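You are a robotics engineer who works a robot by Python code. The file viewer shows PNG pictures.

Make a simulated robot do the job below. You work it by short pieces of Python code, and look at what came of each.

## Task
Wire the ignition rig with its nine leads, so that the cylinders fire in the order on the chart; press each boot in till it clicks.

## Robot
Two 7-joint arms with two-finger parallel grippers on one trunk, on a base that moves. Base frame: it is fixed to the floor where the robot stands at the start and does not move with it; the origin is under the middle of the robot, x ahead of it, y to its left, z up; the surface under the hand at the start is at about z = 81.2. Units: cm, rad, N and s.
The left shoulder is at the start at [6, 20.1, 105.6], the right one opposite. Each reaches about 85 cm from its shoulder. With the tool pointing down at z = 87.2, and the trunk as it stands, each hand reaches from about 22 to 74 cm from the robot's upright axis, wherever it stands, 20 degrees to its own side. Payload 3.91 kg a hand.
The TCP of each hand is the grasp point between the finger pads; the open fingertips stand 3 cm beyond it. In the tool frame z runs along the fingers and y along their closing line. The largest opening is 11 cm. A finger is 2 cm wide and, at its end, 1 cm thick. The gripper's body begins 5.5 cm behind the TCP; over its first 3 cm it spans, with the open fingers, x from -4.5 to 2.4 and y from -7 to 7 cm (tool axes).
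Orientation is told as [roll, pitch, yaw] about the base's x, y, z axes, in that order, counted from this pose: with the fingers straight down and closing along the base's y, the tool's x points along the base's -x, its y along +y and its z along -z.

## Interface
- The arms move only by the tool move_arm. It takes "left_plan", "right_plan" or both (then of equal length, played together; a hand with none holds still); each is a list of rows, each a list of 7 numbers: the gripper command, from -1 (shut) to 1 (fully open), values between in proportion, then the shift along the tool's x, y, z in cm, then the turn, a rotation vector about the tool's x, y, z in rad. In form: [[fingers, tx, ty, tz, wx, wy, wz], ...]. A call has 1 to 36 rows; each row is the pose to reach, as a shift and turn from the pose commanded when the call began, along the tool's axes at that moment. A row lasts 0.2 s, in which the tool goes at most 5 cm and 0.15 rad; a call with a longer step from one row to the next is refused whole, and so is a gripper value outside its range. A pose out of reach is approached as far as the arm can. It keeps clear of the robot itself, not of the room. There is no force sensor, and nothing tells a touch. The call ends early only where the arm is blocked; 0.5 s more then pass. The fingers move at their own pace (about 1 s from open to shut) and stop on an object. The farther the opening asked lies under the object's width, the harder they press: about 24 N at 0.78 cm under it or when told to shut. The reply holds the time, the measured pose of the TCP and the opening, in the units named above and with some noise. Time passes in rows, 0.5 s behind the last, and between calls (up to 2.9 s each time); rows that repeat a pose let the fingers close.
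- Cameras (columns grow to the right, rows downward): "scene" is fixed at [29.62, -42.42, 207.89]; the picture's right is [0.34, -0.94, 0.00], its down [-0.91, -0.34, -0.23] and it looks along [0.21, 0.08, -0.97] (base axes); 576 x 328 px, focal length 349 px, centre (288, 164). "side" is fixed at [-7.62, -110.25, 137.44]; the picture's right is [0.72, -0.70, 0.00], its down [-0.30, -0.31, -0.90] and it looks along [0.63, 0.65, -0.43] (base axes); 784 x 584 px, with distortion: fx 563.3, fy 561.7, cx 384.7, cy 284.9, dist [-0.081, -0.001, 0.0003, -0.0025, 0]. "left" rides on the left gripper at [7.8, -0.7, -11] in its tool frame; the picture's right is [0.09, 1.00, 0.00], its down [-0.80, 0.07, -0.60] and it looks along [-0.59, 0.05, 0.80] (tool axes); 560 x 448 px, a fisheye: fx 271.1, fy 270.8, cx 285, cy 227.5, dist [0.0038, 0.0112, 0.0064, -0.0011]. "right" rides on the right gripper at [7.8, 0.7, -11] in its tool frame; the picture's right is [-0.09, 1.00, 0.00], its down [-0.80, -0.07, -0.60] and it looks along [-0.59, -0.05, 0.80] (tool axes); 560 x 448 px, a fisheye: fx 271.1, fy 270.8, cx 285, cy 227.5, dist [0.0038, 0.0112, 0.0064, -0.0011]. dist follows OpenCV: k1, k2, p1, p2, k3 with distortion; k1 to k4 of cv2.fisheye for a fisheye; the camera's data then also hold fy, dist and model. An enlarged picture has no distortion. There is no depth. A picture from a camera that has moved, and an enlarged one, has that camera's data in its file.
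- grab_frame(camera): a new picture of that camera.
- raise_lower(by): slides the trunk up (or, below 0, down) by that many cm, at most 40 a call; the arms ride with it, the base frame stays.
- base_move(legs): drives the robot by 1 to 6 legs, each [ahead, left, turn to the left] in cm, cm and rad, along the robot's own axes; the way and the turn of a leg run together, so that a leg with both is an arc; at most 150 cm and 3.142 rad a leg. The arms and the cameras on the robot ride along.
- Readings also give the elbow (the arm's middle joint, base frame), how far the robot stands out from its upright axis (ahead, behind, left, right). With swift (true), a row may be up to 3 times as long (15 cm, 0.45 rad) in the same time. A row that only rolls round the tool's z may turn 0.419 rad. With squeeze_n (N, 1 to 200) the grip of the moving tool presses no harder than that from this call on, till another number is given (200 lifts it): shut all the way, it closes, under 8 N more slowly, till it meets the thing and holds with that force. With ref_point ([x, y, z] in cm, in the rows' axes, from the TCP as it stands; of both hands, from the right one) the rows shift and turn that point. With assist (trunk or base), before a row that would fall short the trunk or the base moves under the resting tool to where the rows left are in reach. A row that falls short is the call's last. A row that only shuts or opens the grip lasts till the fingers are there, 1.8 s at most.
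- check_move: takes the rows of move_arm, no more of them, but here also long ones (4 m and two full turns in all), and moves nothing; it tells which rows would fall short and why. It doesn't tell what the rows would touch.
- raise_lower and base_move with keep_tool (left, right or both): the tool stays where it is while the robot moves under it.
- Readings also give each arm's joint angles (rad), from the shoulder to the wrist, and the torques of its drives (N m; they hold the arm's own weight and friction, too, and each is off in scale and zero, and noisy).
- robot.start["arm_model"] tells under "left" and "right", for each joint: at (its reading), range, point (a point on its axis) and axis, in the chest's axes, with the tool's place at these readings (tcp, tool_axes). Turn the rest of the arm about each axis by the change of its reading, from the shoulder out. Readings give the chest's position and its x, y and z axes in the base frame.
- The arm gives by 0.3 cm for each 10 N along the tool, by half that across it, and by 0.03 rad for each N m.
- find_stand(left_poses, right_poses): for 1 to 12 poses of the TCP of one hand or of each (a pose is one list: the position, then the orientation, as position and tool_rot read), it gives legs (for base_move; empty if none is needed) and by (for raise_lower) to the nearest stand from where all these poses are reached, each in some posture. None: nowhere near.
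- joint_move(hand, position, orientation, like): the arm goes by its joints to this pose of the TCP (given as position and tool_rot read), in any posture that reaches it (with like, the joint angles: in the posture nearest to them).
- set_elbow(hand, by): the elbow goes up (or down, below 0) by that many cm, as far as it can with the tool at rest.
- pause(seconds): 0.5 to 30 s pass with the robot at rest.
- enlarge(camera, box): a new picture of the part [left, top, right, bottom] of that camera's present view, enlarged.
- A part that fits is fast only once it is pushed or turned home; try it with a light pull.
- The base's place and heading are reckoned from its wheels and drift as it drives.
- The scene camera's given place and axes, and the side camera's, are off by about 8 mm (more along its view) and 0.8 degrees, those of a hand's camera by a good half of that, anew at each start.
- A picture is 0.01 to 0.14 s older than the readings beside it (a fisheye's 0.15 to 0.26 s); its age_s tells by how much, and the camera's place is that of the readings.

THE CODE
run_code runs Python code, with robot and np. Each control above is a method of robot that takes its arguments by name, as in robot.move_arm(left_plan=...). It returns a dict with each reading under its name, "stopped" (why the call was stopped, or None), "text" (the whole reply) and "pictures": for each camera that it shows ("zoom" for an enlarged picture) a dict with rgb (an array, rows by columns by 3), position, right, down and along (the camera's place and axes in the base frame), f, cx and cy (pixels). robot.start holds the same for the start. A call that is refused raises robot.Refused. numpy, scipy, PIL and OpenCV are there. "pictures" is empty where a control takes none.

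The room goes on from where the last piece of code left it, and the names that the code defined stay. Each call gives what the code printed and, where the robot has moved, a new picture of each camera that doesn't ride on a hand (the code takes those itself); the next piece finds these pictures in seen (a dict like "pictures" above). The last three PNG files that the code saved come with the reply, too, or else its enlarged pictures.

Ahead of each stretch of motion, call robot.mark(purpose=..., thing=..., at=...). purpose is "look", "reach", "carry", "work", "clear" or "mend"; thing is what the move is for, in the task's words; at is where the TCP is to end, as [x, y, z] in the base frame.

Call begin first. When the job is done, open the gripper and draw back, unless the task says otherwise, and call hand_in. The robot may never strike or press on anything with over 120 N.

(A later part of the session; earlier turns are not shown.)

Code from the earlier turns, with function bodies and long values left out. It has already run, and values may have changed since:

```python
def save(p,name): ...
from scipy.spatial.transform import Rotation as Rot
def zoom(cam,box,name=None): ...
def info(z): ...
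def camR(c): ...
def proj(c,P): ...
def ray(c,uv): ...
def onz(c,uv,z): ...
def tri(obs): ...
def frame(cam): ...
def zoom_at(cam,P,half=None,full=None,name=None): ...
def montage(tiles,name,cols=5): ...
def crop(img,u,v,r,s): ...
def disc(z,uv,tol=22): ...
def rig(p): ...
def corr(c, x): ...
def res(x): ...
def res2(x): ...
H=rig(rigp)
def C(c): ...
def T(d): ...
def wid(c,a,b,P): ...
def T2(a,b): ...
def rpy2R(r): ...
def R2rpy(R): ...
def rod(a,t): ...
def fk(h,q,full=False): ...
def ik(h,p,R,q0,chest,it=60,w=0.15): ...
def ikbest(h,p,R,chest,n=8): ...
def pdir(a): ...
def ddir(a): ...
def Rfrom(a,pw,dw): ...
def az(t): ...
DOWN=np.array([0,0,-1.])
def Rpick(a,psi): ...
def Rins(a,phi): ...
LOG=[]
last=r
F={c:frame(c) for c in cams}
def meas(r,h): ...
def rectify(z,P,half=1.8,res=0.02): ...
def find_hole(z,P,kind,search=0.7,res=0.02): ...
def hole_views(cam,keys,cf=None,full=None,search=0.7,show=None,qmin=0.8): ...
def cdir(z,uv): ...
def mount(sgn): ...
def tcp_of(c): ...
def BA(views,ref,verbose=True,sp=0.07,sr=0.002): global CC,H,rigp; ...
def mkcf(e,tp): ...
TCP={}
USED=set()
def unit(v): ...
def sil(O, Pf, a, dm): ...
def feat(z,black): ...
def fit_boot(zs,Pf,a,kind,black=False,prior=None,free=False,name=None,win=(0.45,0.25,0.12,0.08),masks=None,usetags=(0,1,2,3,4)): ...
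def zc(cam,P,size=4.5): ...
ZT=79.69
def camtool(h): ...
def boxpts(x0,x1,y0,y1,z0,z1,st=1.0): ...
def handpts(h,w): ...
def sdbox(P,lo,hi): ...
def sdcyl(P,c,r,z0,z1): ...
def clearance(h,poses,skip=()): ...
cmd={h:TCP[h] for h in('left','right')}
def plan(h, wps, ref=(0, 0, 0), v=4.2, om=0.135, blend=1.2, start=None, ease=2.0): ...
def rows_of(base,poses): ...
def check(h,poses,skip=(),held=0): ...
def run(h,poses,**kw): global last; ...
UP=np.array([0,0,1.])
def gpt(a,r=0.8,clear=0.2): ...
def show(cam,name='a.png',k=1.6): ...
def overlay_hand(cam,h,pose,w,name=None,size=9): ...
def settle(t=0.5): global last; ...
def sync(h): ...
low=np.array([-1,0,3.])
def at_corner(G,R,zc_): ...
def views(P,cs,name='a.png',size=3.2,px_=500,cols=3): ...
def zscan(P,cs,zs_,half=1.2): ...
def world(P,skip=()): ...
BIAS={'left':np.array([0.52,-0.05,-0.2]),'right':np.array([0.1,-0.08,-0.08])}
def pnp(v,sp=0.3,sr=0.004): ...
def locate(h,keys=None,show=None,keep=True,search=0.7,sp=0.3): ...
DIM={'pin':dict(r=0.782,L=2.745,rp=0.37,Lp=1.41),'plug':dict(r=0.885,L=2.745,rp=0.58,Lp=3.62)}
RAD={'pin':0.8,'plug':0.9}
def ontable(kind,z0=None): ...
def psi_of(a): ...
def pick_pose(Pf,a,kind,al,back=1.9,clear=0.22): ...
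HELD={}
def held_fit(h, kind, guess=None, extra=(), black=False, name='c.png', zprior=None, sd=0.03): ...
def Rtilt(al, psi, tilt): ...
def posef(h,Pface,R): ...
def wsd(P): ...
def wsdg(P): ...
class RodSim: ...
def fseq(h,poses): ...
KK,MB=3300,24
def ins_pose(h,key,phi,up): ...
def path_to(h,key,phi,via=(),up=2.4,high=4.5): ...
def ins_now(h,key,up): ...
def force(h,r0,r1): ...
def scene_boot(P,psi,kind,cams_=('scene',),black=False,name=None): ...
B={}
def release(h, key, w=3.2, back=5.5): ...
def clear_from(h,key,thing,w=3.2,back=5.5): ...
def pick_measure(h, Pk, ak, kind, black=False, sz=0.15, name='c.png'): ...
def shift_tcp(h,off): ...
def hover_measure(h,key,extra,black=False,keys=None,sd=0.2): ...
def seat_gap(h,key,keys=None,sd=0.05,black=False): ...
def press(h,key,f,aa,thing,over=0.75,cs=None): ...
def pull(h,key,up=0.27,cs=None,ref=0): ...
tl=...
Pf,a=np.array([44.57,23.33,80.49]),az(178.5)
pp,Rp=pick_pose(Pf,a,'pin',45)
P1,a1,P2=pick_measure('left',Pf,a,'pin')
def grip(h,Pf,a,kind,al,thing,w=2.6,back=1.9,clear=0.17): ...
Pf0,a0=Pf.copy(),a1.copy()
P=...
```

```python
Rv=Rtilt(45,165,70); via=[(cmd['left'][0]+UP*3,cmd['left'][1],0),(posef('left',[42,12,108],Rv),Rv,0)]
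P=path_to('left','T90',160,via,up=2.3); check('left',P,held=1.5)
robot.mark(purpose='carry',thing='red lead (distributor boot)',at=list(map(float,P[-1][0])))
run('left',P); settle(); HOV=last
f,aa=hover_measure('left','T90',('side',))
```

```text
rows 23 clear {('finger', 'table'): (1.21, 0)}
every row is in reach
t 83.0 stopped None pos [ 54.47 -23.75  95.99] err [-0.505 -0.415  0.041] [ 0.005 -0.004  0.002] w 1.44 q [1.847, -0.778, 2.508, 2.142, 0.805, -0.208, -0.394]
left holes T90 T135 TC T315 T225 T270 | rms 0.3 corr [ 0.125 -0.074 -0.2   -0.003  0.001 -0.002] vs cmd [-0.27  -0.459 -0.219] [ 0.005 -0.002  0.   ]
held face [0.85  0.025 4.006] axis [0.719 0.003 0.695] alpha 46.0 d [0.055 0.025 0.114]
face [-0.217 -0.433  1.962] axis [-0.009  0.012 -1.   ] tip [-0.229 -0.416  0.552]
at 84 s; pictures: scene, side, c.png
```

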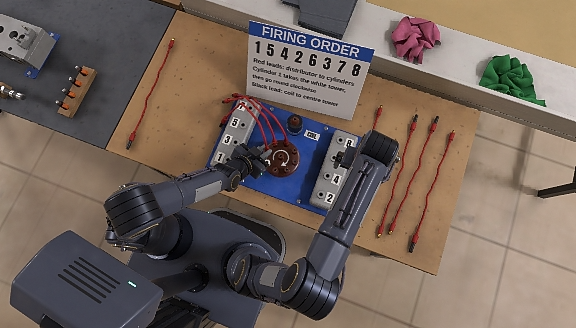

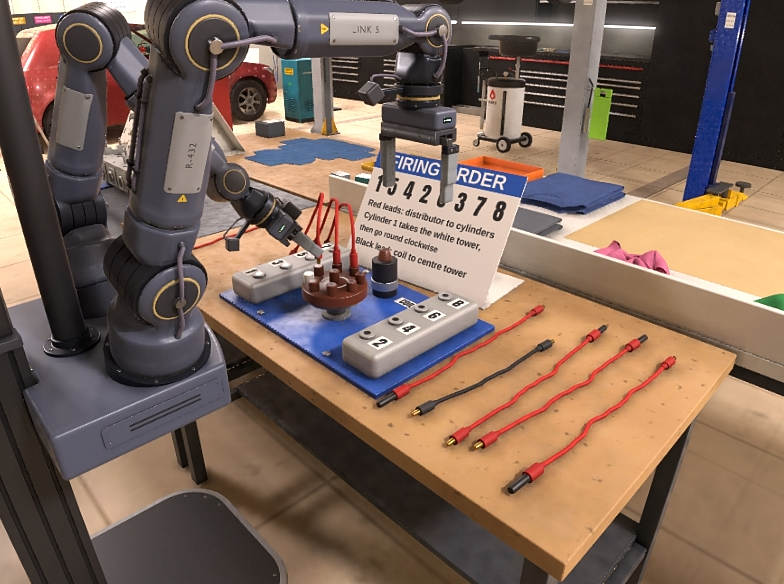

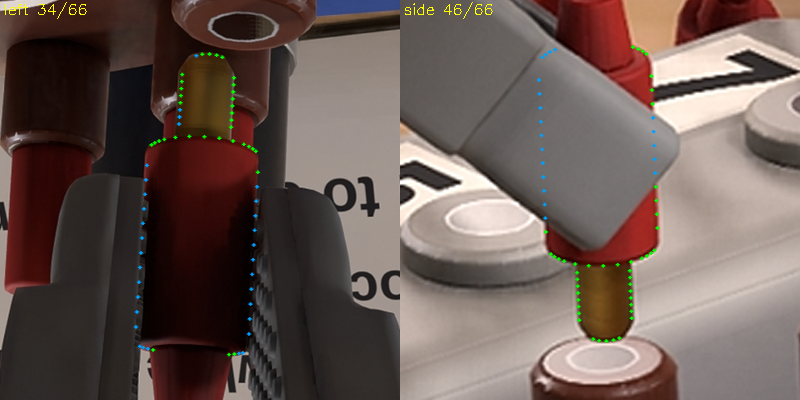

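```python
HELD['left']=(f,aa,'pin'); sync('left'); p0,R=ins_now('left','T90',0); print(robot.check_move(left_plan=rows_of(cmd['left'],[(p0+UP*u,R,0) for u in(1.9,0,-0.75)]))['text'])
d=press('left','T90',f,aa,'red lead (distributor boot)')
if d[2]<0.1: pull('left','T90')
```

```text
every row is in reach
t 85.5 stopped None pos [ 54.68 -23.21  93.8 ] err [-0.211  0.11   0.81 ] [-0.011 -0.024 -0.001] w 1.44 q [1.913, -0.829, 2.557, 2.178, 0.518, -0.326, -0.103]
left holes T135 TC T180 T225 | rms 0.5 corr [ 0.128  0.052 -0.12   0.     0.006  0.001] vs cmd [-0.077  0.084  0.692] [-0.008 -0.016 -0.001]
  face rel. seat [-0.023  0.056 -0.017] force [-0.508 -1.054 16.733]
t 86.4 stopped None pos [ 54.69 -23.34  94.06] err [-0.201 -0.02   0.05 ] [-0.005 -0.002 -0.003] w 1.44 q [1.885, -0.829, 2.517, 2.171, 0.466, -0.276, -0.047]
left holes T135 TC T180 T225 | rms 0.3 corr [ 0.029 -0.026 -0.129 -0.     0.001  0.   ] vs cmd [ 0.01   0.069 -0.297] [-0.004  0.001 -0.004]
  face rel. seat [ 0.004  0.045 -0.025] force [ 0.458 -5.254 -5.599]
at 86 s; pictures: scene, side, a.png, b.png
```

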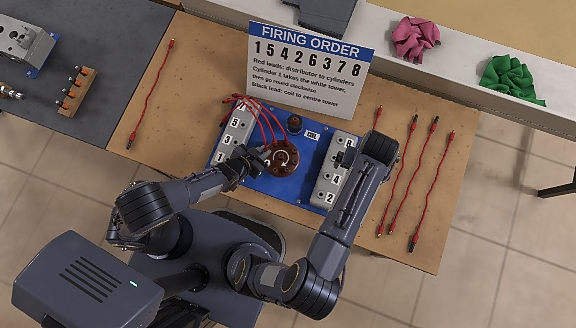

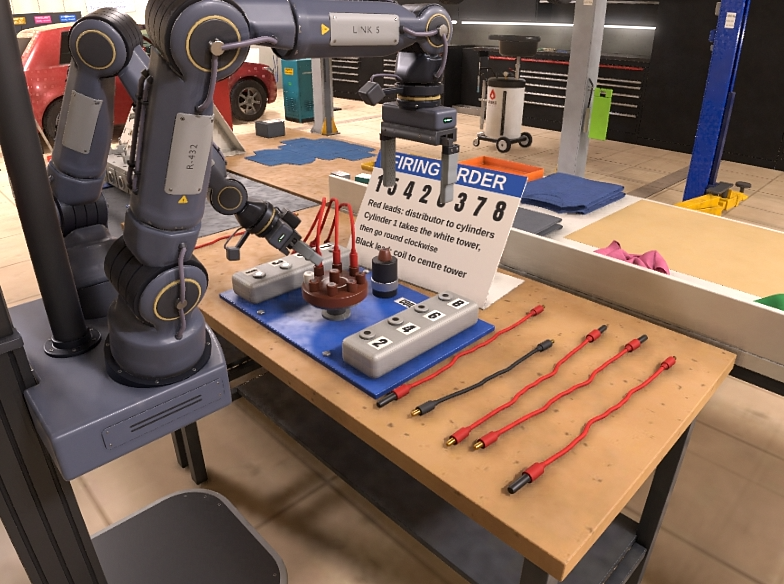

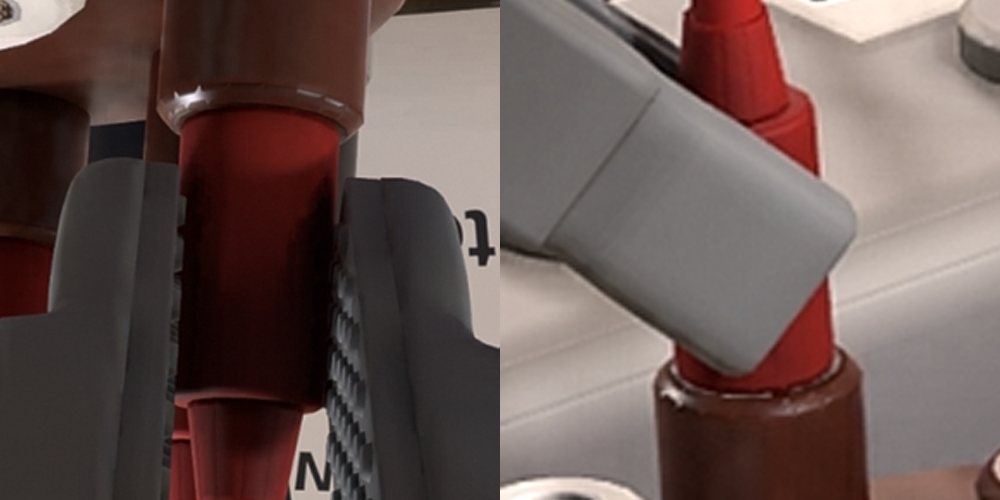

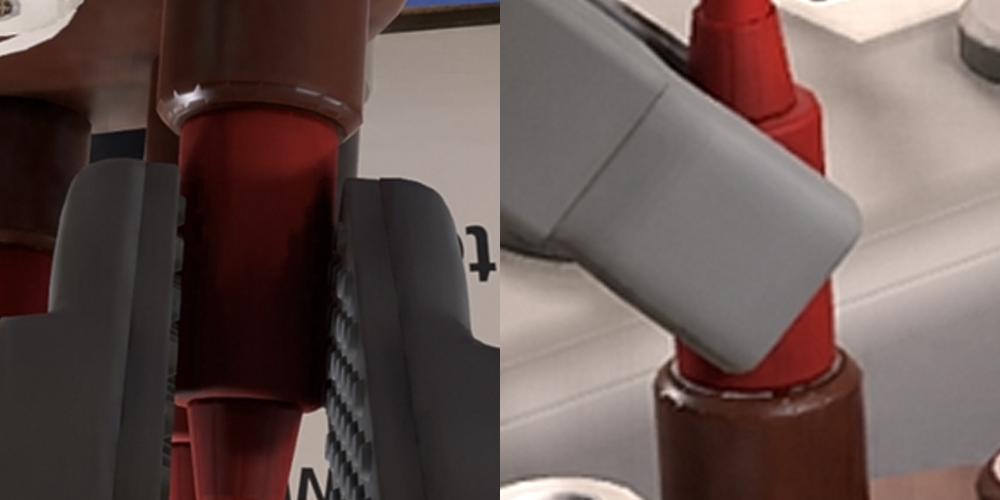

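```python
USED.add('T90'); F['scene']=frame('scene'); F['side']=frame('side'); locate('right')
zA=C(zoom('scene',[205,75,301,165],'a.png')); zB=C(zoom('side',[270,180,400,290],'b.png'))
views([70,-2,84],['scene','left','right'],size=9,name='c.png',px_=520)
print(robot.check_move(left_plan=rows_of(cmd['left'],[release('left','T90')[1]]))['text'])
```

```text
right holes T135 T180 T225 T270 T315 TC COIL W2 W4 W5 W6 W7 W8 | rms 0.4 corr [ 0.236 -0.11  -0.168  0.001  0.002 -0.001] vs cmd [ 0.173 -0.179 -0.145] [ 0.001  0.002 -0.001]
every row is in reach
at 86 s; pictures: scene, side, a.png, b.png, c.png
```

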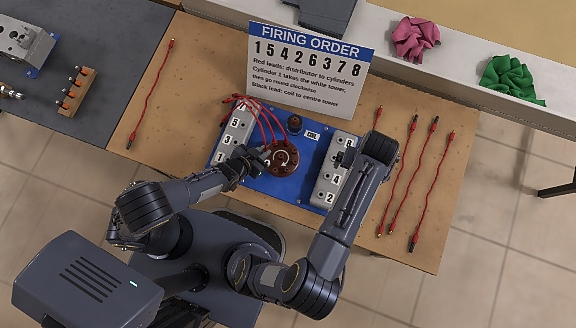

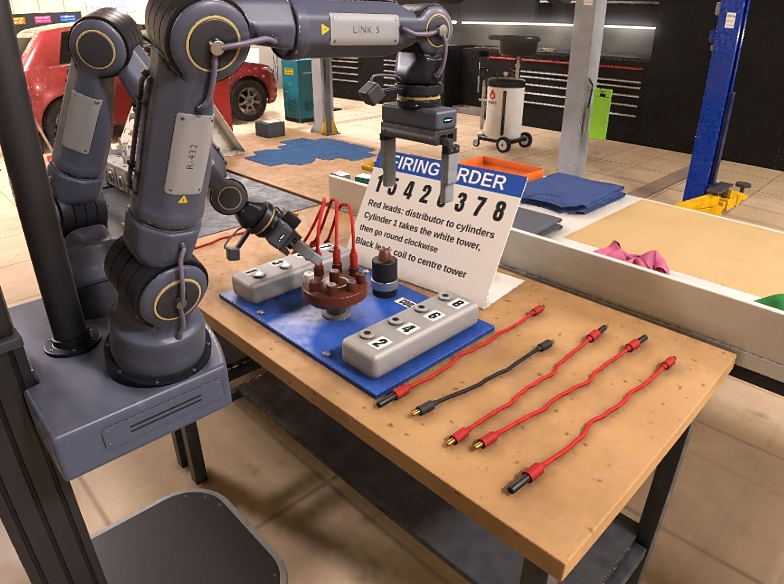

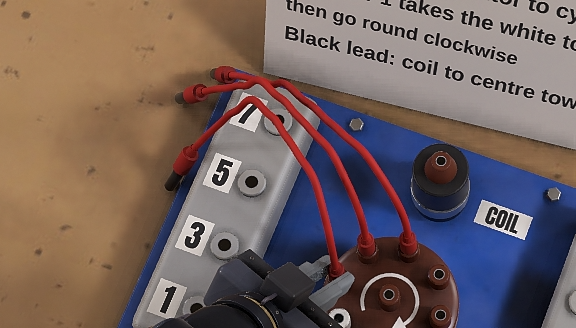

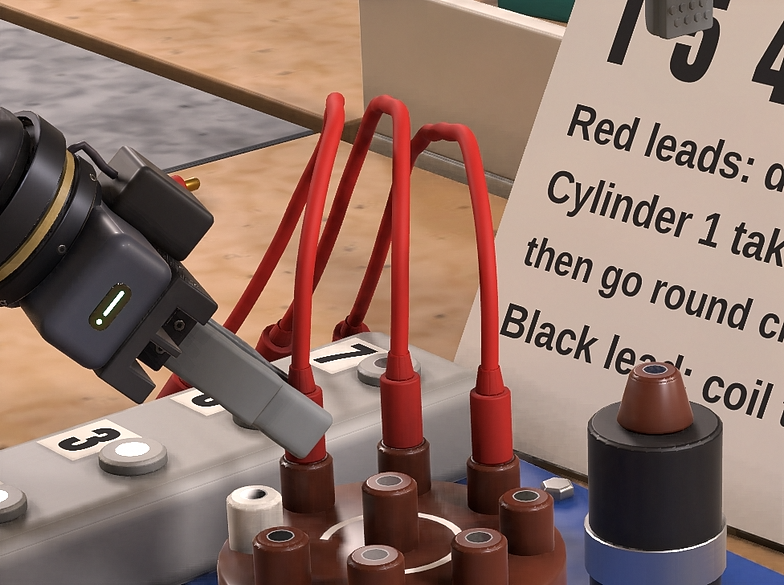

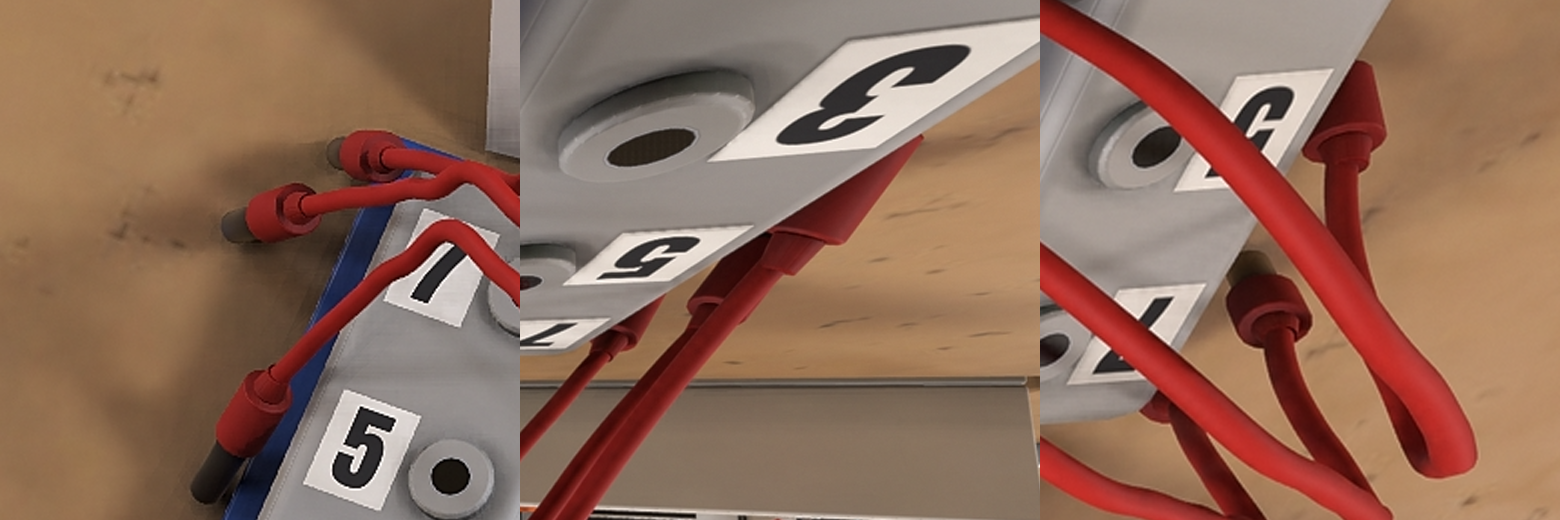

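```python
def standing(kind,z0=ZT): 
    def pr(P,a): t=P+a*(DIM[kind]['Lp']-0.25); return np.array([(t[2]-0.25*0-(z0+0.25*abs(a[2])+DIM[kind]['rp']*0.9*np.sqrt(max(0,1-a[2]**2))))/0.15])
    return pr
zS=zc('scene',[70,-2,84],9.9); c=proj(zS,[70,-2,84])[0]; px=zS['f']/((np.array([70,-2,84])-zS['position'])@zS['along']); k=260/(9*px)
def sc(u,v): return c+(np.array([u,v])-260)/k
zR=zc('right',[70,-2,84],9.9); cR=proj(zR,[70,-2,84])[0]; kR=260/(9*zR['f']/((np.array([70,-2,84])-zR['position'])@zR['along']))
def rc(u,v): return cR+(np.array([u-1040,v])-260)/kR
for nm,tipuv,b1,b2 in[('T90',(205,493),(264,391),(1349,135)),('T45',(232,228),(295,207),(1270,322))]:
    tip=onz(zS,sc(*tipuv),80.0); back,e=tri([(zS,sc(*b1)),(zR,rc(*b2))]); a=unit(tip-back); print(nm,tip,back,e,np.linalg.norm(tip-back))
    Pf,a,dm,t=fit_boot([zc(c_,back) for c_ in('scene','right')],back+a*2.75,a,'plug',prior=standing('plug'),win=(0.3,0.15,0.1,0.08),name='a.png' if nm=='T90' else 'b.png'); B[nm]=(Pf,a,'plug'); print(Pf,a,psi_of(a),np.degrees(np.arcsin(-a[2])))
```

```text
T90 [62.529 -2.219 80.   ] [65.117 -4.356 85.224] [np.float64(0.12347960242871224), np.float64(0.12347960242868446)] 6.209230959420413
[64.056 -3.488 82.978] [-0.418  0.364 -0.832] 138.94767629512089 56.353316735975575
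T45 [72.098  0.752 80.   ] [71.934 -2.648 84.808] [np.float64(0.024405725207035853), np.float64(0.02440572520703443)] 5.890916852102467
[71.964 -1.294 82.874] [ 0.057  0.571 -0.819] 84.27503059738014 54.98128740590865
at 86 s; pictures: a.png, b.png
```

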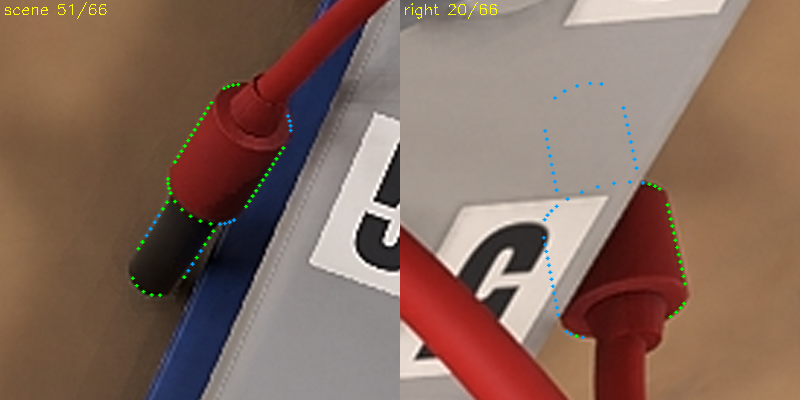

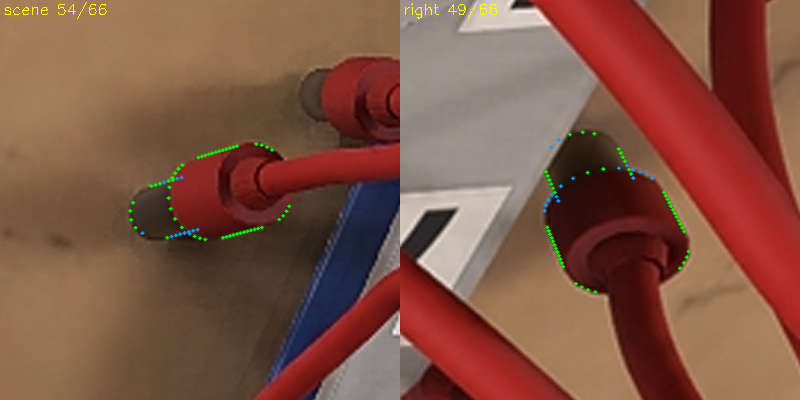

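```python
def stand_pose(Pf,a,al,phi,zt=2.15,marg=0.45):
    R=Rot.align_vectors([a],[DOWN])[0].as_matrix()@Rins(al,phi); p=pdir(al); c=np.array([0,0,zt]); s_=max(p@[1,0,3],p@[-1,0,3])+marg
    f=c+(s_-p@c)*p; return Pf-R@f,R,f
Pf,a,_=B['T90']; CH=np.array([12.5,-17.7,105.6])
for ph in(80,90,100,110,120,135):
    p,R,f=stand_pose(Pf,a,45,ph); Ri=Rins(45,ph); pi=H['W5']-Ri@f
    print(ph,f,R[:,2],clearance('left',[(p,R,3.0)]),clearance('left',[(pi,Ri,3.0)]),ikbest('left',p,R,CH,4)[1:],ikbest('left',pi,Ri,CH,4)[1])
p,R,f=stand_pose(Pf,a,45,100)
rel,bk=release('left','T90')
P=plan('left',[(np.array([54,-10,98.]),Rot.from_matrix([R,bk[1]]).mean().as_matrix(),3.2),(p-R[:,2]*7,R,3.4),(p-R[:,2]*3.5,R,3.4,0.7)],start=bk,ref=low)
check('left',[bk]+P);
```

```text
80 [1.243 0.    3.393] [-0.464 -0.399 -0.791] {('finger', 'plate'): (1.29, 0), ('finger', 'bank'): (0.19, 0)} {('finger', 'bank'): (0.99, 0), ('finger', 'W5'): (0.45, 0)} (np.float64(-0.5019744166552089), array([ 0.172,  1.148,  0.246,  0.996, -0.127,  1.505, -1.428])) -1.0694086686978301
90 [1.243 0.    3.393] [-0.354 -0.399 -0.846] {('finger', 'plate'): (1.44, 0), ('finger', 'bank'): (0.15, 0)} {('finger', 'bank'): (0.99, 0), ('finger', 'W5'): (0.45, 0)} (np.float64(-0.6854607425212842), array([ 0.176,  1.056,  0.235,  1.15 , -0.131,  1.322, -1.295])) -1.0761255921612263
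100 [1.243 0.    3.393] [-0.242 -0.379 -0.893] {('finger', 'bank'): (-0.21, 0)} {('finger', 'bank'): (0.99, 0), ('finger', 'W5'): (0.45, 0)} (np.float64(-0.8622036300187121), array([ 0.166,  0.973,  0.216,  1.289, -0.148,  1.145, -1.151])) -0.9582999390728433
110 [1.243 0.    3.393] [-0.132 -0.339 -0.931] {('finger', 'bank'): (-0.52, 0)} {('finger', 'bank'): (0.99, 0), ('finger', 'W5'): (0.45, 0)} (np.float64(-1.0303795150678938), array([ 0.136,  0.902,  0.186,  1.414, -0.18 ,  0.977, -0.988])) -0.8493903572904278
120 [1.243 0.    3.393] [-0.026 -0.281 -0.959] {('finger', 'bank'): (-0.76, 0)} {('finger', 'bank'): (0.99, 0), ('finger', 'W5'): (0.45, 0)} (np.float64(-1.1290587377900885), array([ 0.085,  0.845,  0.142,  1.524, -0.235,  0.821, -0.795])) -0.7516639138323296
135 [1.243 0.    3.393] [ 0.115 -0.165 -0.98 ] {('finger', 'bank'): (-0.99, 0)} {('finger', 'bank'): (0.99, 0), ('finger', 'W5'): (0.45, 0)} (np.float64(-0.9948957158987277), array([ 0.325,  0.875,  0.574,  1.658, -0.92 ,  0.815, -0.051])) -0.6332792630984843
rows 13 clear {}
left hand would fall short: row 4, 9, 10, 11, 12, 13 (row 4: joint 3 at its end (1 is at the shoulder); short by 0.7 cm and 0.035 rad; another posture of the arm reaches the last pose; with assist the robot looks for a place from which the rows are in reach)
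at 86 s; pictures: scene, side
```

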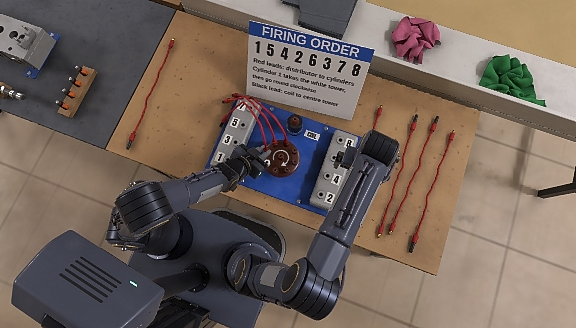

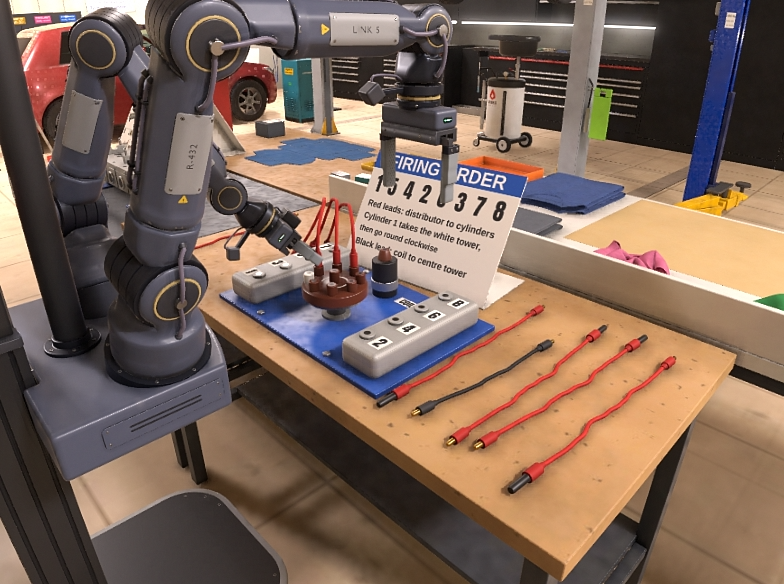

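```python
p,R,f=stand_pose(Pf,a,45,85,zt=2.5); print(f,clearance('left',[(p,R,3.0)]),clearance('left',[(p,R,1.7)]))
q_now=np.array(last['left_joint angles']); CH=np.array(last['chest position'])
def jpath(h,q0,q1,n=15):
    out=[]
    for t in np.linspace(0,1,n): pp_,RR,pts,_=fk(h,q0+(q1-q0)*t,True); out.append((pp_+CH,RR,3.2,pts[3]+CH))
    return out
rel,bk=release('left','T90',back=7); qb,e=ik('left',bk[0],bk[1],q_now,CH,w=0.02); print(qb,e)
for d_ in(12,16):
    pre=p-R[:,2]*d_; qt,e=ik('left',pre,R,[0.17,1,0.24,1.1,-0.13,1.4,-1.3],CH); print(pre,qt,e)
    J=jpath('left',qb,qt); print(clearance('left',[j[:3] for j in J]))
    for j in J: print(j[0],j[1][:,2],j[3])
```

```text
[1.068 0.    3.568] {('finger', 'plate'): (1.44, 0), ('finger', 'bank'): (0.58, 0)} {('finger', 'bank'): (0.58, 0)}
[ 1.538 -0.708  2.24   2.279  0.578 -0.106 -0.104] 3.590786962460138e-14
[70.627  1.782 96.115] [ 0.141  1.109  0.214  0.661 -0.1    1.81  -1.398] 3.0079722914907583e-14
{}
[ 50.165 -21.585  99.105] [ 0.675 -0.248 -0.695] [ 17.651  -9.259 137.273]
[ 52.068 -23.88  106.753] [ 0.687 -0.366 -0.628] [ 15.928  -4.92  138.485]
[ 53.391 -24.259 114.411] [ 0.684 -0.466 -0.56 ] [ 14.993  -0.376 139.115]
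[ 54.513 -22.765 121.311] [ 0.67  -0.549 -0.5  ] [ 14.913   4.18  139.197]
[ 55.808 -19.712 126.789] [ 0.647 -0.614 -0.452] [ 15.709   8.548 138.774]
[ 57.545 -15.622 130.363] [ 0.615 -0.665 -0.424] [ 17.353  12.533 137.898]
[ 59.814 -11.116 131.769] [ 0.573 -0.705 -0.418] [ 19.775  15.951 136.625]
[ 62.513  -6.795 130.976] [ 0.519 -0.735 -0.437] [ 22.862  18.645 135.015]
[ 65.373  -3.139 128.173] [ 0.448 -0.755 -0.478] [ 26.465  20.487 133.123]
[ 68.032  -0.423 123.735] [ 0.354 -0.765 -0.538] [ 30.408  21.387 131.004]
[ 70.138   1.297 118.172] [ 0.236 -0.756 -0.61 ] [ 34.497  21.3   128.704]
[ 71.442   2.151 112.069] [ 0.092 -0.723 -0.685] [ 38.529  20.225 126.263]
[ 71.864   2.378 106.021] [-0.071 -0.656 -0.751] [ 42.304  18.208 123.71 ]
[ 71.51    2.212 100.563] [-0.244 -0.549 -0.799] [ 45.633  15.34  121.068]
[70.627  1.782 96.115] [-0.41  -0.401 -0.819] [ 48.353  11.752 118.351]
[72.265  3.387 99.392] [ 0.117  1.184  0.203  0.389 -0.101  2.004 -1.414] 3.437123173635156e-14
{}
[ 50.165 -21.585  99.105] [ 0.675 -0.248 -0.695] [ 17.651  -9.259 137.273]
[ 52.243 -24.407 107.454] [ 0.686 -0.379 -0.622] [ 15.916  -4.741 138.524]
[ 53.619 -24.954 115.982] [ 0.681 -0.489 -0.545] [ 15.019  -0.013 139.148]
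[ 54.741 -23.247 123.734] [ 0.664 -0.578 -0.475] [ 15.031   4.712 139.18 ]
[ 56.061 -19.666 129.896] [ 0.639 -0.645 -0.419] [ 15.971   9.216 138.667]
[ 57.905 -14.851 133.886] [ 0.608 -0.695 -0.384] [ 17.803  13.283 137.668]
[ 60.38   -9.567 135.411] [ 0.569 -0.732 -0.375] [ 20.444  16.719 136.246]
[ 63.355  -4.546 134.473] [ 0.519 -0.759 -0.394] [ 23.761  19.353 134.464]
[ 66.506  -0.358 131.344] [ 0.451 -0.777 -0.439] [ 27.586  21.055 132.387]
[ 69.413   2.68  126.516] [ 0.36  -0.784 -0.505] [ 31.72   21.738 130.071]
[ 71.688   4.509 120.624] [ 0.242 -0.774 -0.585] [ 35.947  21.364 127.569]
[ 73.076   5.277 114.362] [ 0.097 -0.738 -0.668] [ 40.043  19.95  124.922]
[ 73.525   5.227 108.397] [-0.069 -0.667 -0.742] [ 43.792  17.562 122.164]
[ 73.172   4.571 103.282] [-0.243 -0.555 -0.796] [ 46.997  14.318 119.317]
[72.265  3.387 99.392] [-0.41  -0.401 -0.819] [ 49.489  10.376 116.397]
at 86 s; pictures: none, as the robot has not moved
```

```python
clear_from('left','T90','red lead (distributor boot)',back=7)
pre=np.array([60.,5,95]); qt,e=ik('left',pre,R,[0.17,1,0.24,1.1,-0.13,1.4,-1.3],CH); print(qt,e)
J=jpath('left',np.array(last['left_joint angles']),qt); print(clearance('left',[j[:3] for j in J]),[j[0].round(0) for j in J[::2]])
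def jmove(h,p,R,like):
    global last
    r=robot.joint_move(hand=h,position=list(map(float,p-BIAS[h])),orientation=list(map(float,R2rpy(R))),like=list(map(float,like))); last=r; LOG.append(r); cmd[h]=(np.array(p,float),R)
    pm,Rm=meas(r,h); print('t',r['time'],r['stopped'],pm+BIAS[h]-p,Rot.from_matrix(Rm@R.T).as_rotvec(),r[h+'_joint angles'])
robot.mark(purpose='reach',thing='red lead (plug boot)',at=list(map(float,p)))
jmove('left',pre,R,qt)
P=plan('left',[(p-R[:,2]*7,R,3.4),(p-R[:,2]*3.6,R,3.4,0.7)]); check('left',P)
```

```text
t 88.3 stopped None pos [ 49.81 -21.24  99.02] err [-0.355  0.345 -0.085] [-0.005  0.     0.005] w 3.26 q [1.506, -0.703, 2.213, 2.299, 0.525, -0.106, -0.04]
[ 0.306  0.774  0.25   1.315 -0.114  1.505 -1.446] 1.3508145767643403e-14
{} [array([ 50., -21.,  99.]), array([ 52., -22., 110.]), array([ 54., -18., 118.]), array([ 57., -12., 121.]), array([ 59.,  -6., 119.]), array([ 62.,  -1., 112.]), array([ 62.,   2., 103.]), array([60.,  5., 95.])]
t 92.7 None [ 0.019  0.124 -0.039] [-0.    -0.002  0.003] [0.326, 0.766, 0.279, 1.323, -0.127, 1.503, -1.435]
rows 6 clear {}
every row is in reach
at 93 s; pictures: scene, side
```

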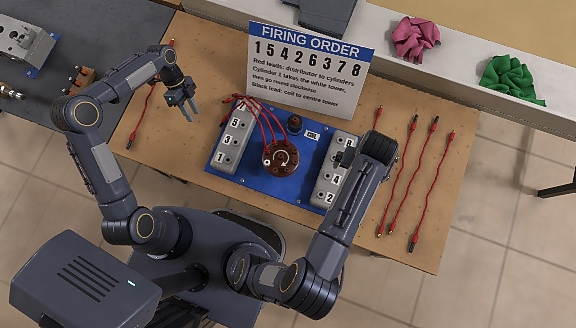

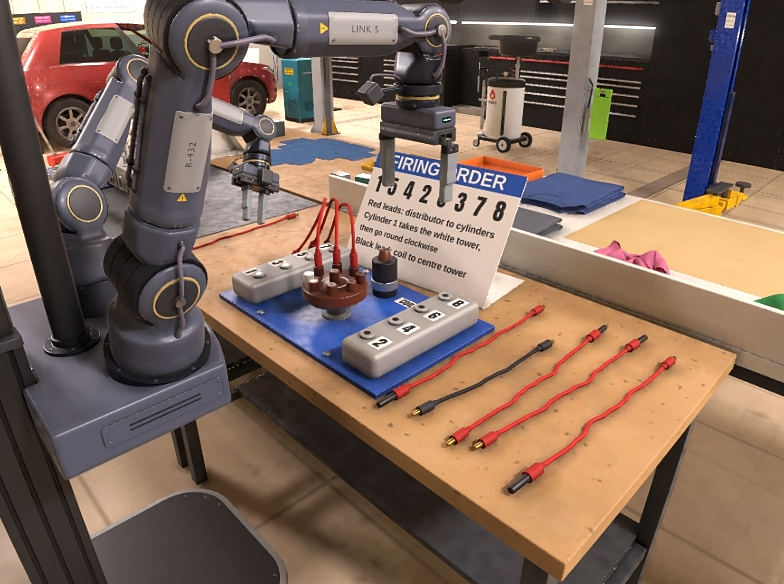

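```python
settle(); locate('left'); locate('right',keep=False); sync('left')
Pf,a,_=B['T90']
Pf,a,dm,t=fit_boot([zc(c_,Pf) for c_ in('left','scene','right')],Pf,a,'plug',win=(0.6,0.3,0.15,0.1,0.08),name='c.png'); print(Pf,a,psi_of(a),np.degrees(np.arcsin(-a[2])),Pf+a*3.6); B['T90']=(Pf,a,'plug'); show('left')
```

```text
left holes W3 | rms 0.1 corr [ 0.476 -0.06  -0.201  0.    -0.001  0.001] vs cmd [ 0.507 -0.026 -0.157] [ 0.001 -0.004  0.002]
right holes T135 T180 T225 T270 T315 TC COIL W1 W2 W3 W4 W5 W6 W7 W8 | rms 0.5 corr [ 0.118 -0.098 -0.129 -0.     0.001 -0.001] vs cmd [ 0.119 -0.019 -0.075] [ 0.     0.001 -0.001]
[64.106 -3.548 82.921] [-0.454  0.358 -0.816] 141.75609000664812 54.71540218387479 [62.473 -2.261 79.983]
at 93 s; pictures: scene, side, c.png, a.png
```

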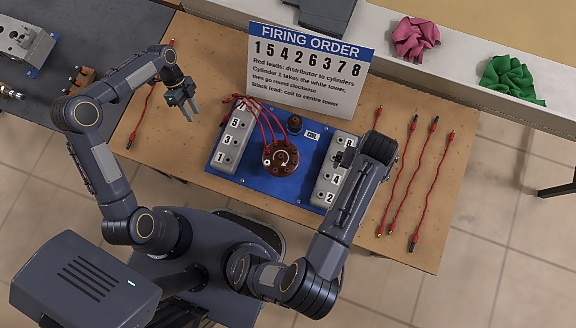

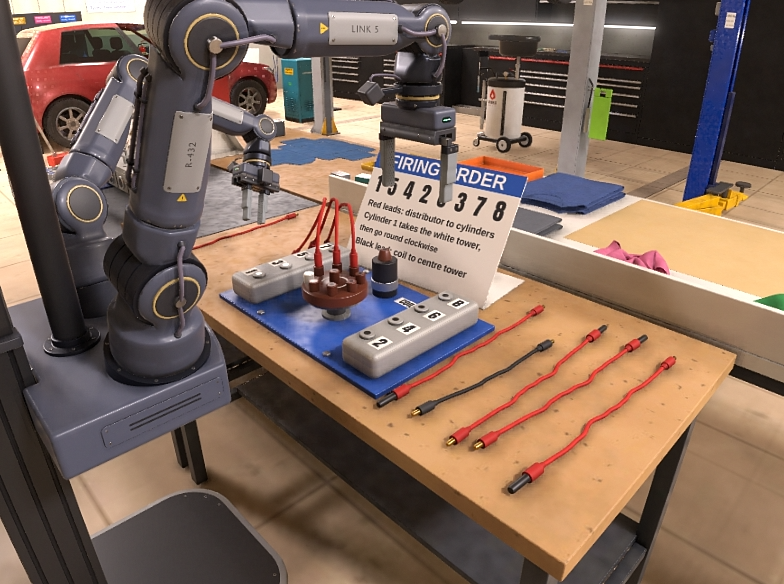

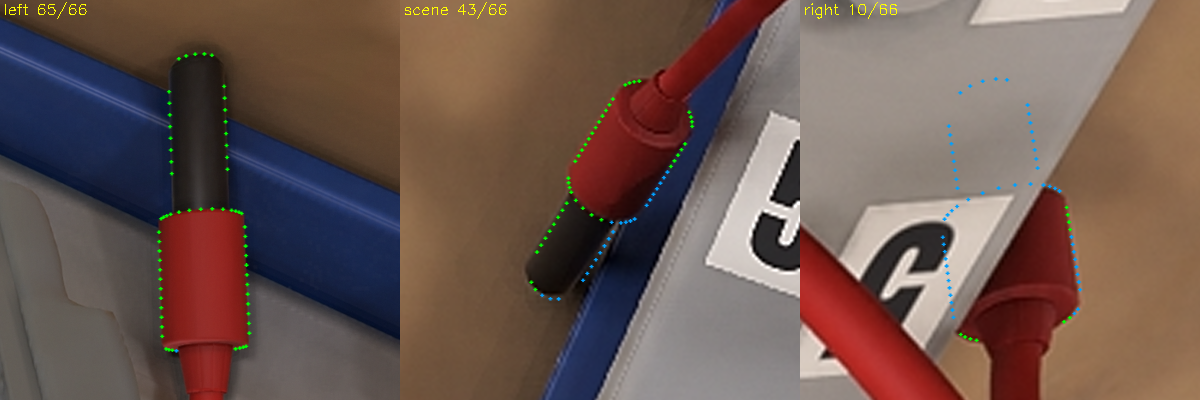

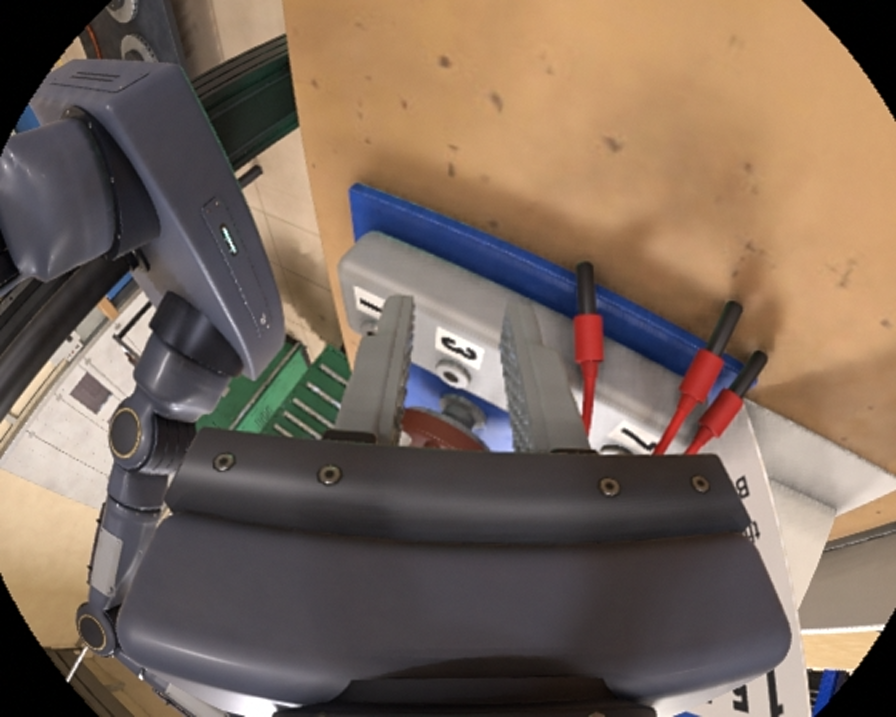

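```python
p,R,f=stand_pose(Pf,a,45,86,zt=2.45)
P=plan('left',[(p-R[:,2]*6,R,3.2),(p-R[:,2]*0.6,R,3.2,0.6)],ref=low); check('left',P)
run('left',P); settle()
def rel_measure(h,Pf,a,kind,extra=(),black=False,name='c.png',prior=None):
    locate(h); zs=[zc(h,Pf+a*0.4,4.2)]+[zc(c_,Pf) for c_ in extra]
    ray_=unit(Pf-zs[0]['position'])
    P1,a1,dm,t=fit_boot(zs,Pf,a,kind,black=black,prior=lambda P,aa:np.r_[(P-Pf)@ray_/0.15,(aa-a)/0.05],win=(0.6,0.3,0.15,0.08,0.06),name=name)
    p,R=TCP[h]; print('seen',P1,a1,'d',P1-Pf,a1-a,'in tool',R.T@(P1-p),R.T@a1); return P1,a1
P1,a1=rel_measure('left',Pf,a,'plug'); views(Pf,['left','scene'],size=4.5)
```

```text
rows 7 clear {('finger', 'bank'): (0.68, 6)}
every row is in reach
t 95.1 stopped None pos [65.6 -2.6 86.9] err [-0.511  0.259  0.255] [-0.002  0.004 -0.003] w 3.26 q [0.194, 1.093, 0.265, 1.065, -0.133, 1.454, -1.33]
left holes W1 W3 W5 | rms 0.6 corr [ 0.468 -0.024 -0.144  0.    -0.002  0.002] vs cmd [0.073 0.301 0.158] [-0.003 -0.    -0.003]
seen [64.256 -3.241 83.058] [-0.457  0.339 -0.822] d [0.15  0.307 0.136] [-0.003 -0.018 -0.006] in tool [1.096 0.081 4.124] [ 0.694 -0.002  0.72 ]
at 96 s; pictures: scene, side, c.png, a.png
```

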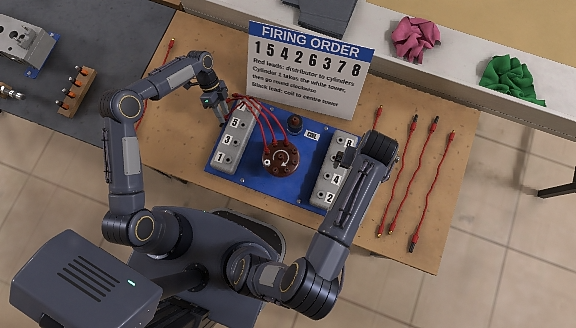

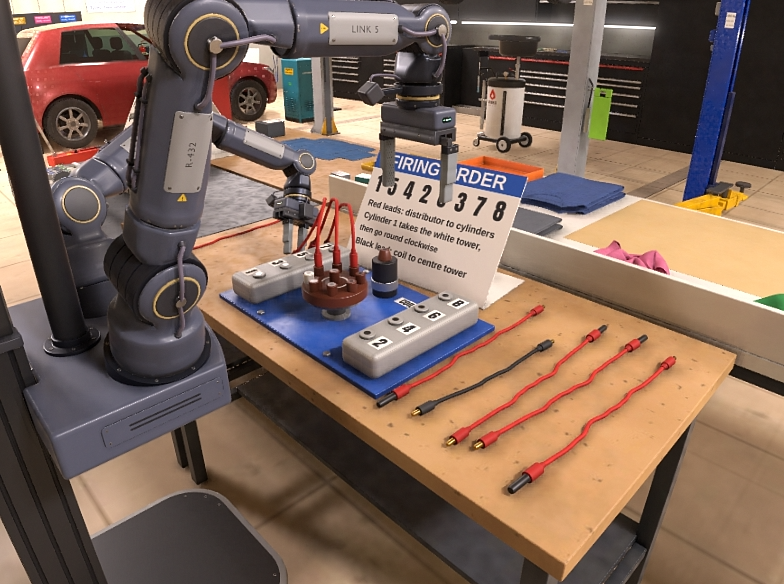

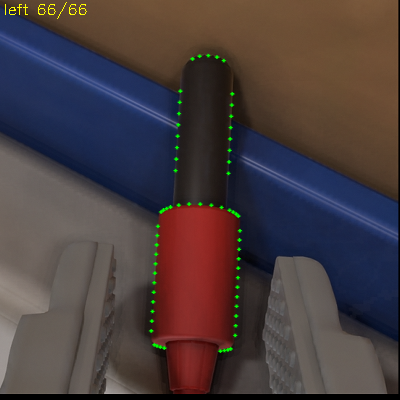

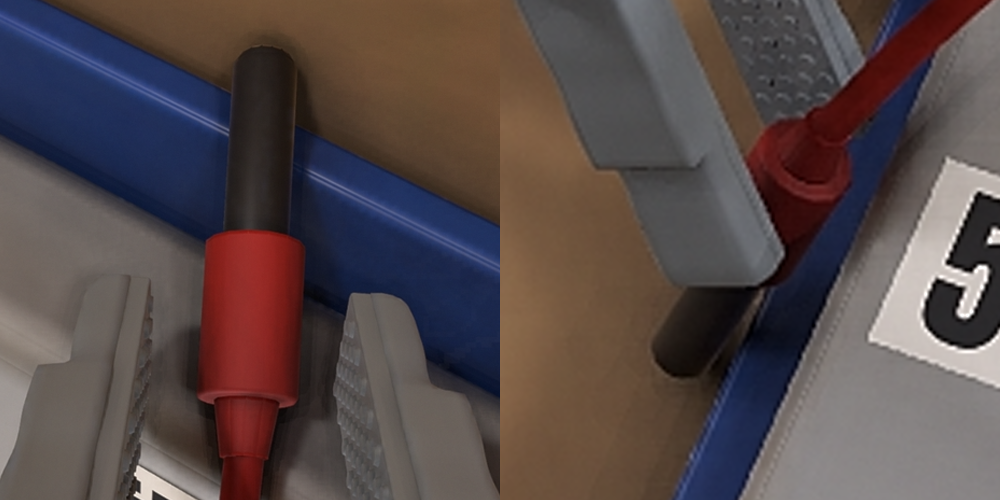

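```python
sync('left'); Pm=0.7*Pf+0.3*P1; p,R,f=stand_pose(Pm,unit(a+a1),45,86,zt=2.45); print(clearance('left',[(p,R,3.2)]))
robot.mark(purpose='reach',thing='red lead (plug boot)',at=list(map(float,p)))
run('left',[(p,R,3.2),(p,R,0)]); HELD['left']=(f,pdir(45),'plug'); print(last['left_width'])
pi,Ri=ins_pose('left','W5',95,4.3); Rm=Rot.from_matrix([R,Ri]).mean().as_matrix()
P=plan('left',[(posef('left',Pm+[0,1.2,3.5],R),R,0,0.7),(posef('left',[64,-3.5,92],Rm),Rm,0),(pi+UP*1.0,Ri,0),(pi,Ri,0,0.5)],ref=f,blend=0.9)
def heldclear(h,P,skip=()):
    f,a,kind=HELD[h]; best={}
    for i,(p,R,w) in enumerate(P):
        X=np.array([p+R@(f+a*s) for s in np.linspace(-2.8,DIM[kind]['Lp']-0.3,10)]); r=np.where(np.linspace(-2.8,DIM[kind]['Lp']-0.3,10)<=0,RAD[kind],DIM[kind]['rp'])
        for k,d in world(X,skip).items():
            m=(d-r).min()
            if m<best.get(k,(1.0,))[0]: best[k]=(round(float(m),2),i)
    return best
check('left',P,held=1.7); print(heldclear('left',P))
```

```text
{('finger', 'plate'): (1.28, 0), ('finger', 'bank'): (0.55, 0)}
t 96.4 stopped None pos [65.31 -3.31 86.37] err [-0.591 -0.335  0.174] [0.005 0.003 0.003] w 1.66 q [0.194, 1.096, 0.264, 1.087, -0.129, 1.424, -1.319]
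1.66
rows 8 clear {('finger', 'bank'): (0.92, 0)}
every row is in reach
{'plate': (0.86, 0), 'bank': (0.78, 0), 'W5': (0.4, 7)}
at 96 s; pictures: scene, side
```

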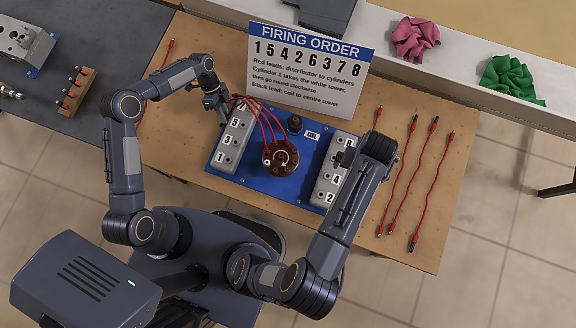

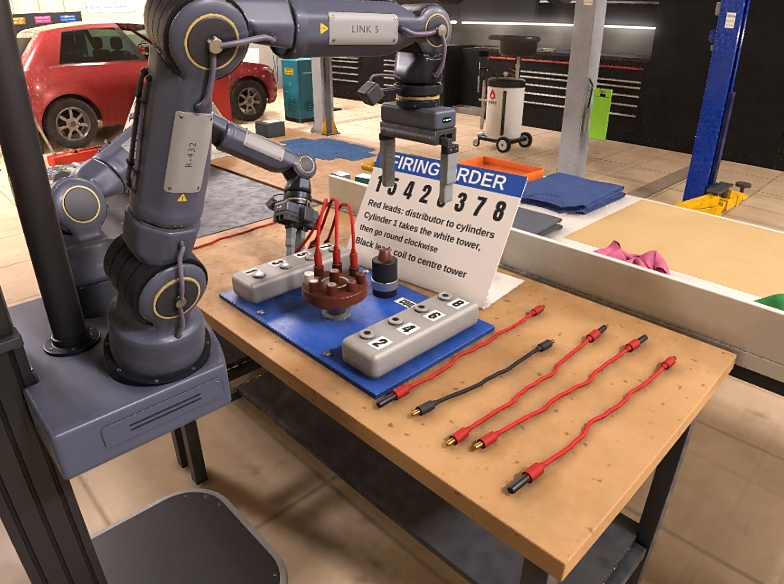

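```python
pi,Ri=ins_pose('left','W5',95,4.6)
P=plan('left',[(posef('left',Pm+[0,1.2,3.5],R),R,0,0.7),(posef('left',[64,-3.5,92.3],Rm),Rm,0),(pi+UP*0.8,Ri,0),(pi,Ri,0,0.5)],ref=f,blend=0.9)
robot.mark(purpose='carry',thing='red lead (plug boot)',at=list(map(float,pi)))
run('left',P); settle(); HOV=last; locate('right',keep=False)
f,aa=hover_measure('left','W5',('side','right'),keys=['W5','W3','W7','W1','T135','T180','COIL','TC']); show('left')
```

```text
t 98.3 stopped None pos [ 63.45 -10.59  94.65] err [-0.549 -0.467  0.034] [ 0.002  0.007 -0.002] w 1.65 q [0.351, 0.754, 0.506, 1.663, 0.134, 0.723, -1.571]
right holes T135 T180 T225 T270 T315 TC COIL W1 W2 W3 W4 W5 W6 W7 W8 | rms 0.4 corr [ 0.104 -0.086 -0.126 -0.     0.001 -0.001] vs cmd [ 0.106 -0.025 -0.071] [-0.     0.001 -0.001]
left holes W5 W3 W7 W1 | rms 0.6 corr [ 0.379  0.131 -0.096  0.    -0.    -0.   ] vs cmd [-0.225 -0.323 -0.1  ] [ 0.008  0.007 -0.003]
held face [1.154 0.049 3.479] axis [0.731 0.002 0.682] alpha 47.0 d [ 0.061  0.049 -0.064]
face [-0.214 -0.207  4.489] axis [-0.008  0.042 -0.999] tip [-0.243 -0.055  0.872]
at 99 s; pictures: scene, side, c.png, a.png
```

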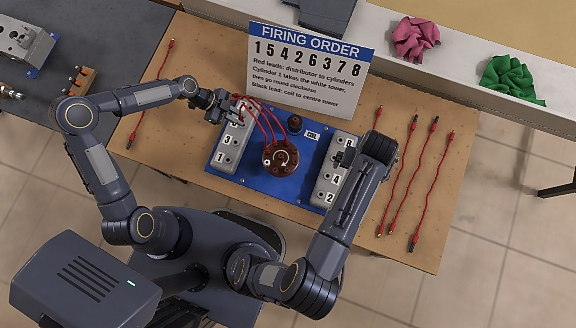

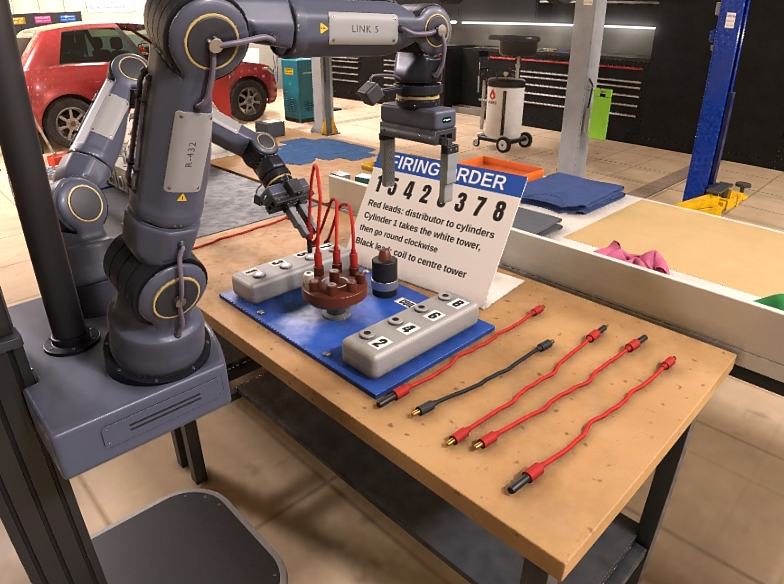

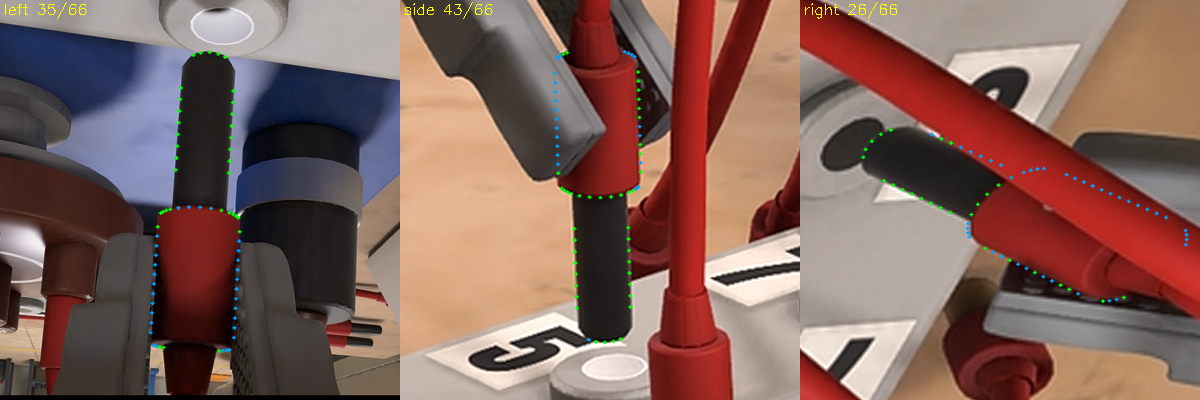

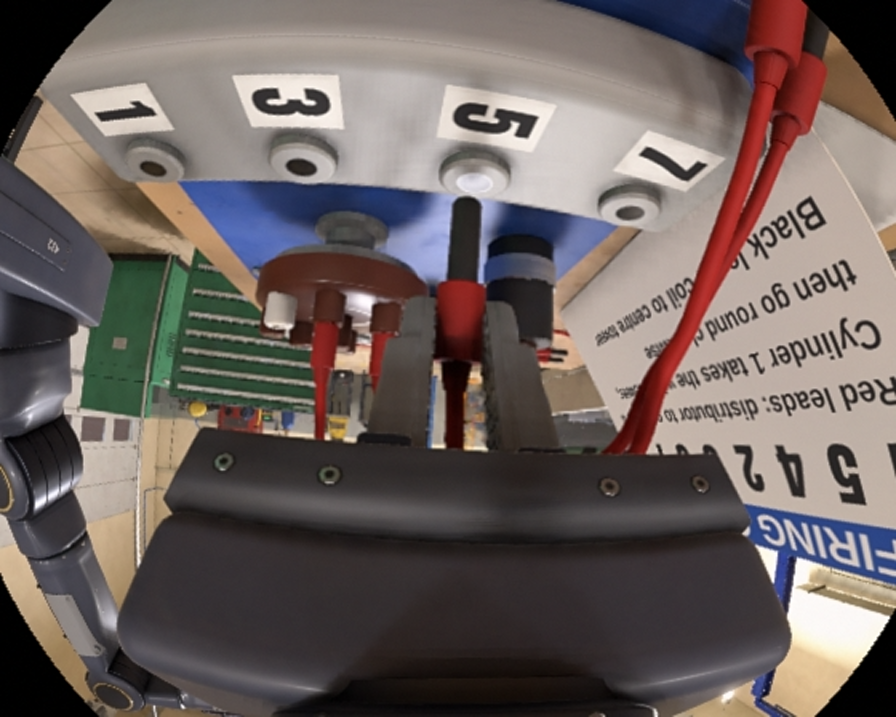

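```python
HELD['left']=(f,aa,'plug'); sync('left'); p0,R=ins_now('left','W5',0)
robot.mark(purpose='work',thing='red lead (plug boot)',at=list(map(float,p0)))
run('left',[(p0+UP*u,R,0) for u in(4.1,3.8,3.5,3.1,2.7)]); d=seat_gap('left','W5',keys=['W3','W7','W1'])
views(H['W5']+UP*1.2,['left','side'],size=2.5,name='c.png')
if d[2]<3.0:
    run('left',[(p0+UP*u,R,0) for u in(2.0,1.2,0.5,-0.1,-0.5,-0.75)]); d=seat_gap('left','W5',keys=['W3','W7','W1']); views(H['W5']+UP*1.2,['left','side'],size=2.5,name='a.png')
```

```text
t 100.1 stopped None pos [ 63.55 -10.13  92.92] err [-0.411 -0.027  0.264] [-0.005 -0.005  0.001] w 1.65 q [0.412, 0.808, 0.536, 1.669, 0.15, 0.689, -1.646]
left holes W3 W7 W1 | rms 0.2 corr [ 0.405  0.08   0.22  -0.     0.001 -0.   ] vs cmd [-0.025  0.061  0.296] [-0.003 -0.005 -0.   ]
  face rel. seat [-0.01   0.05   3.003] force [-0.035 -0.474  1.391]
at 100 s; pictures: scene, side, c.png
```

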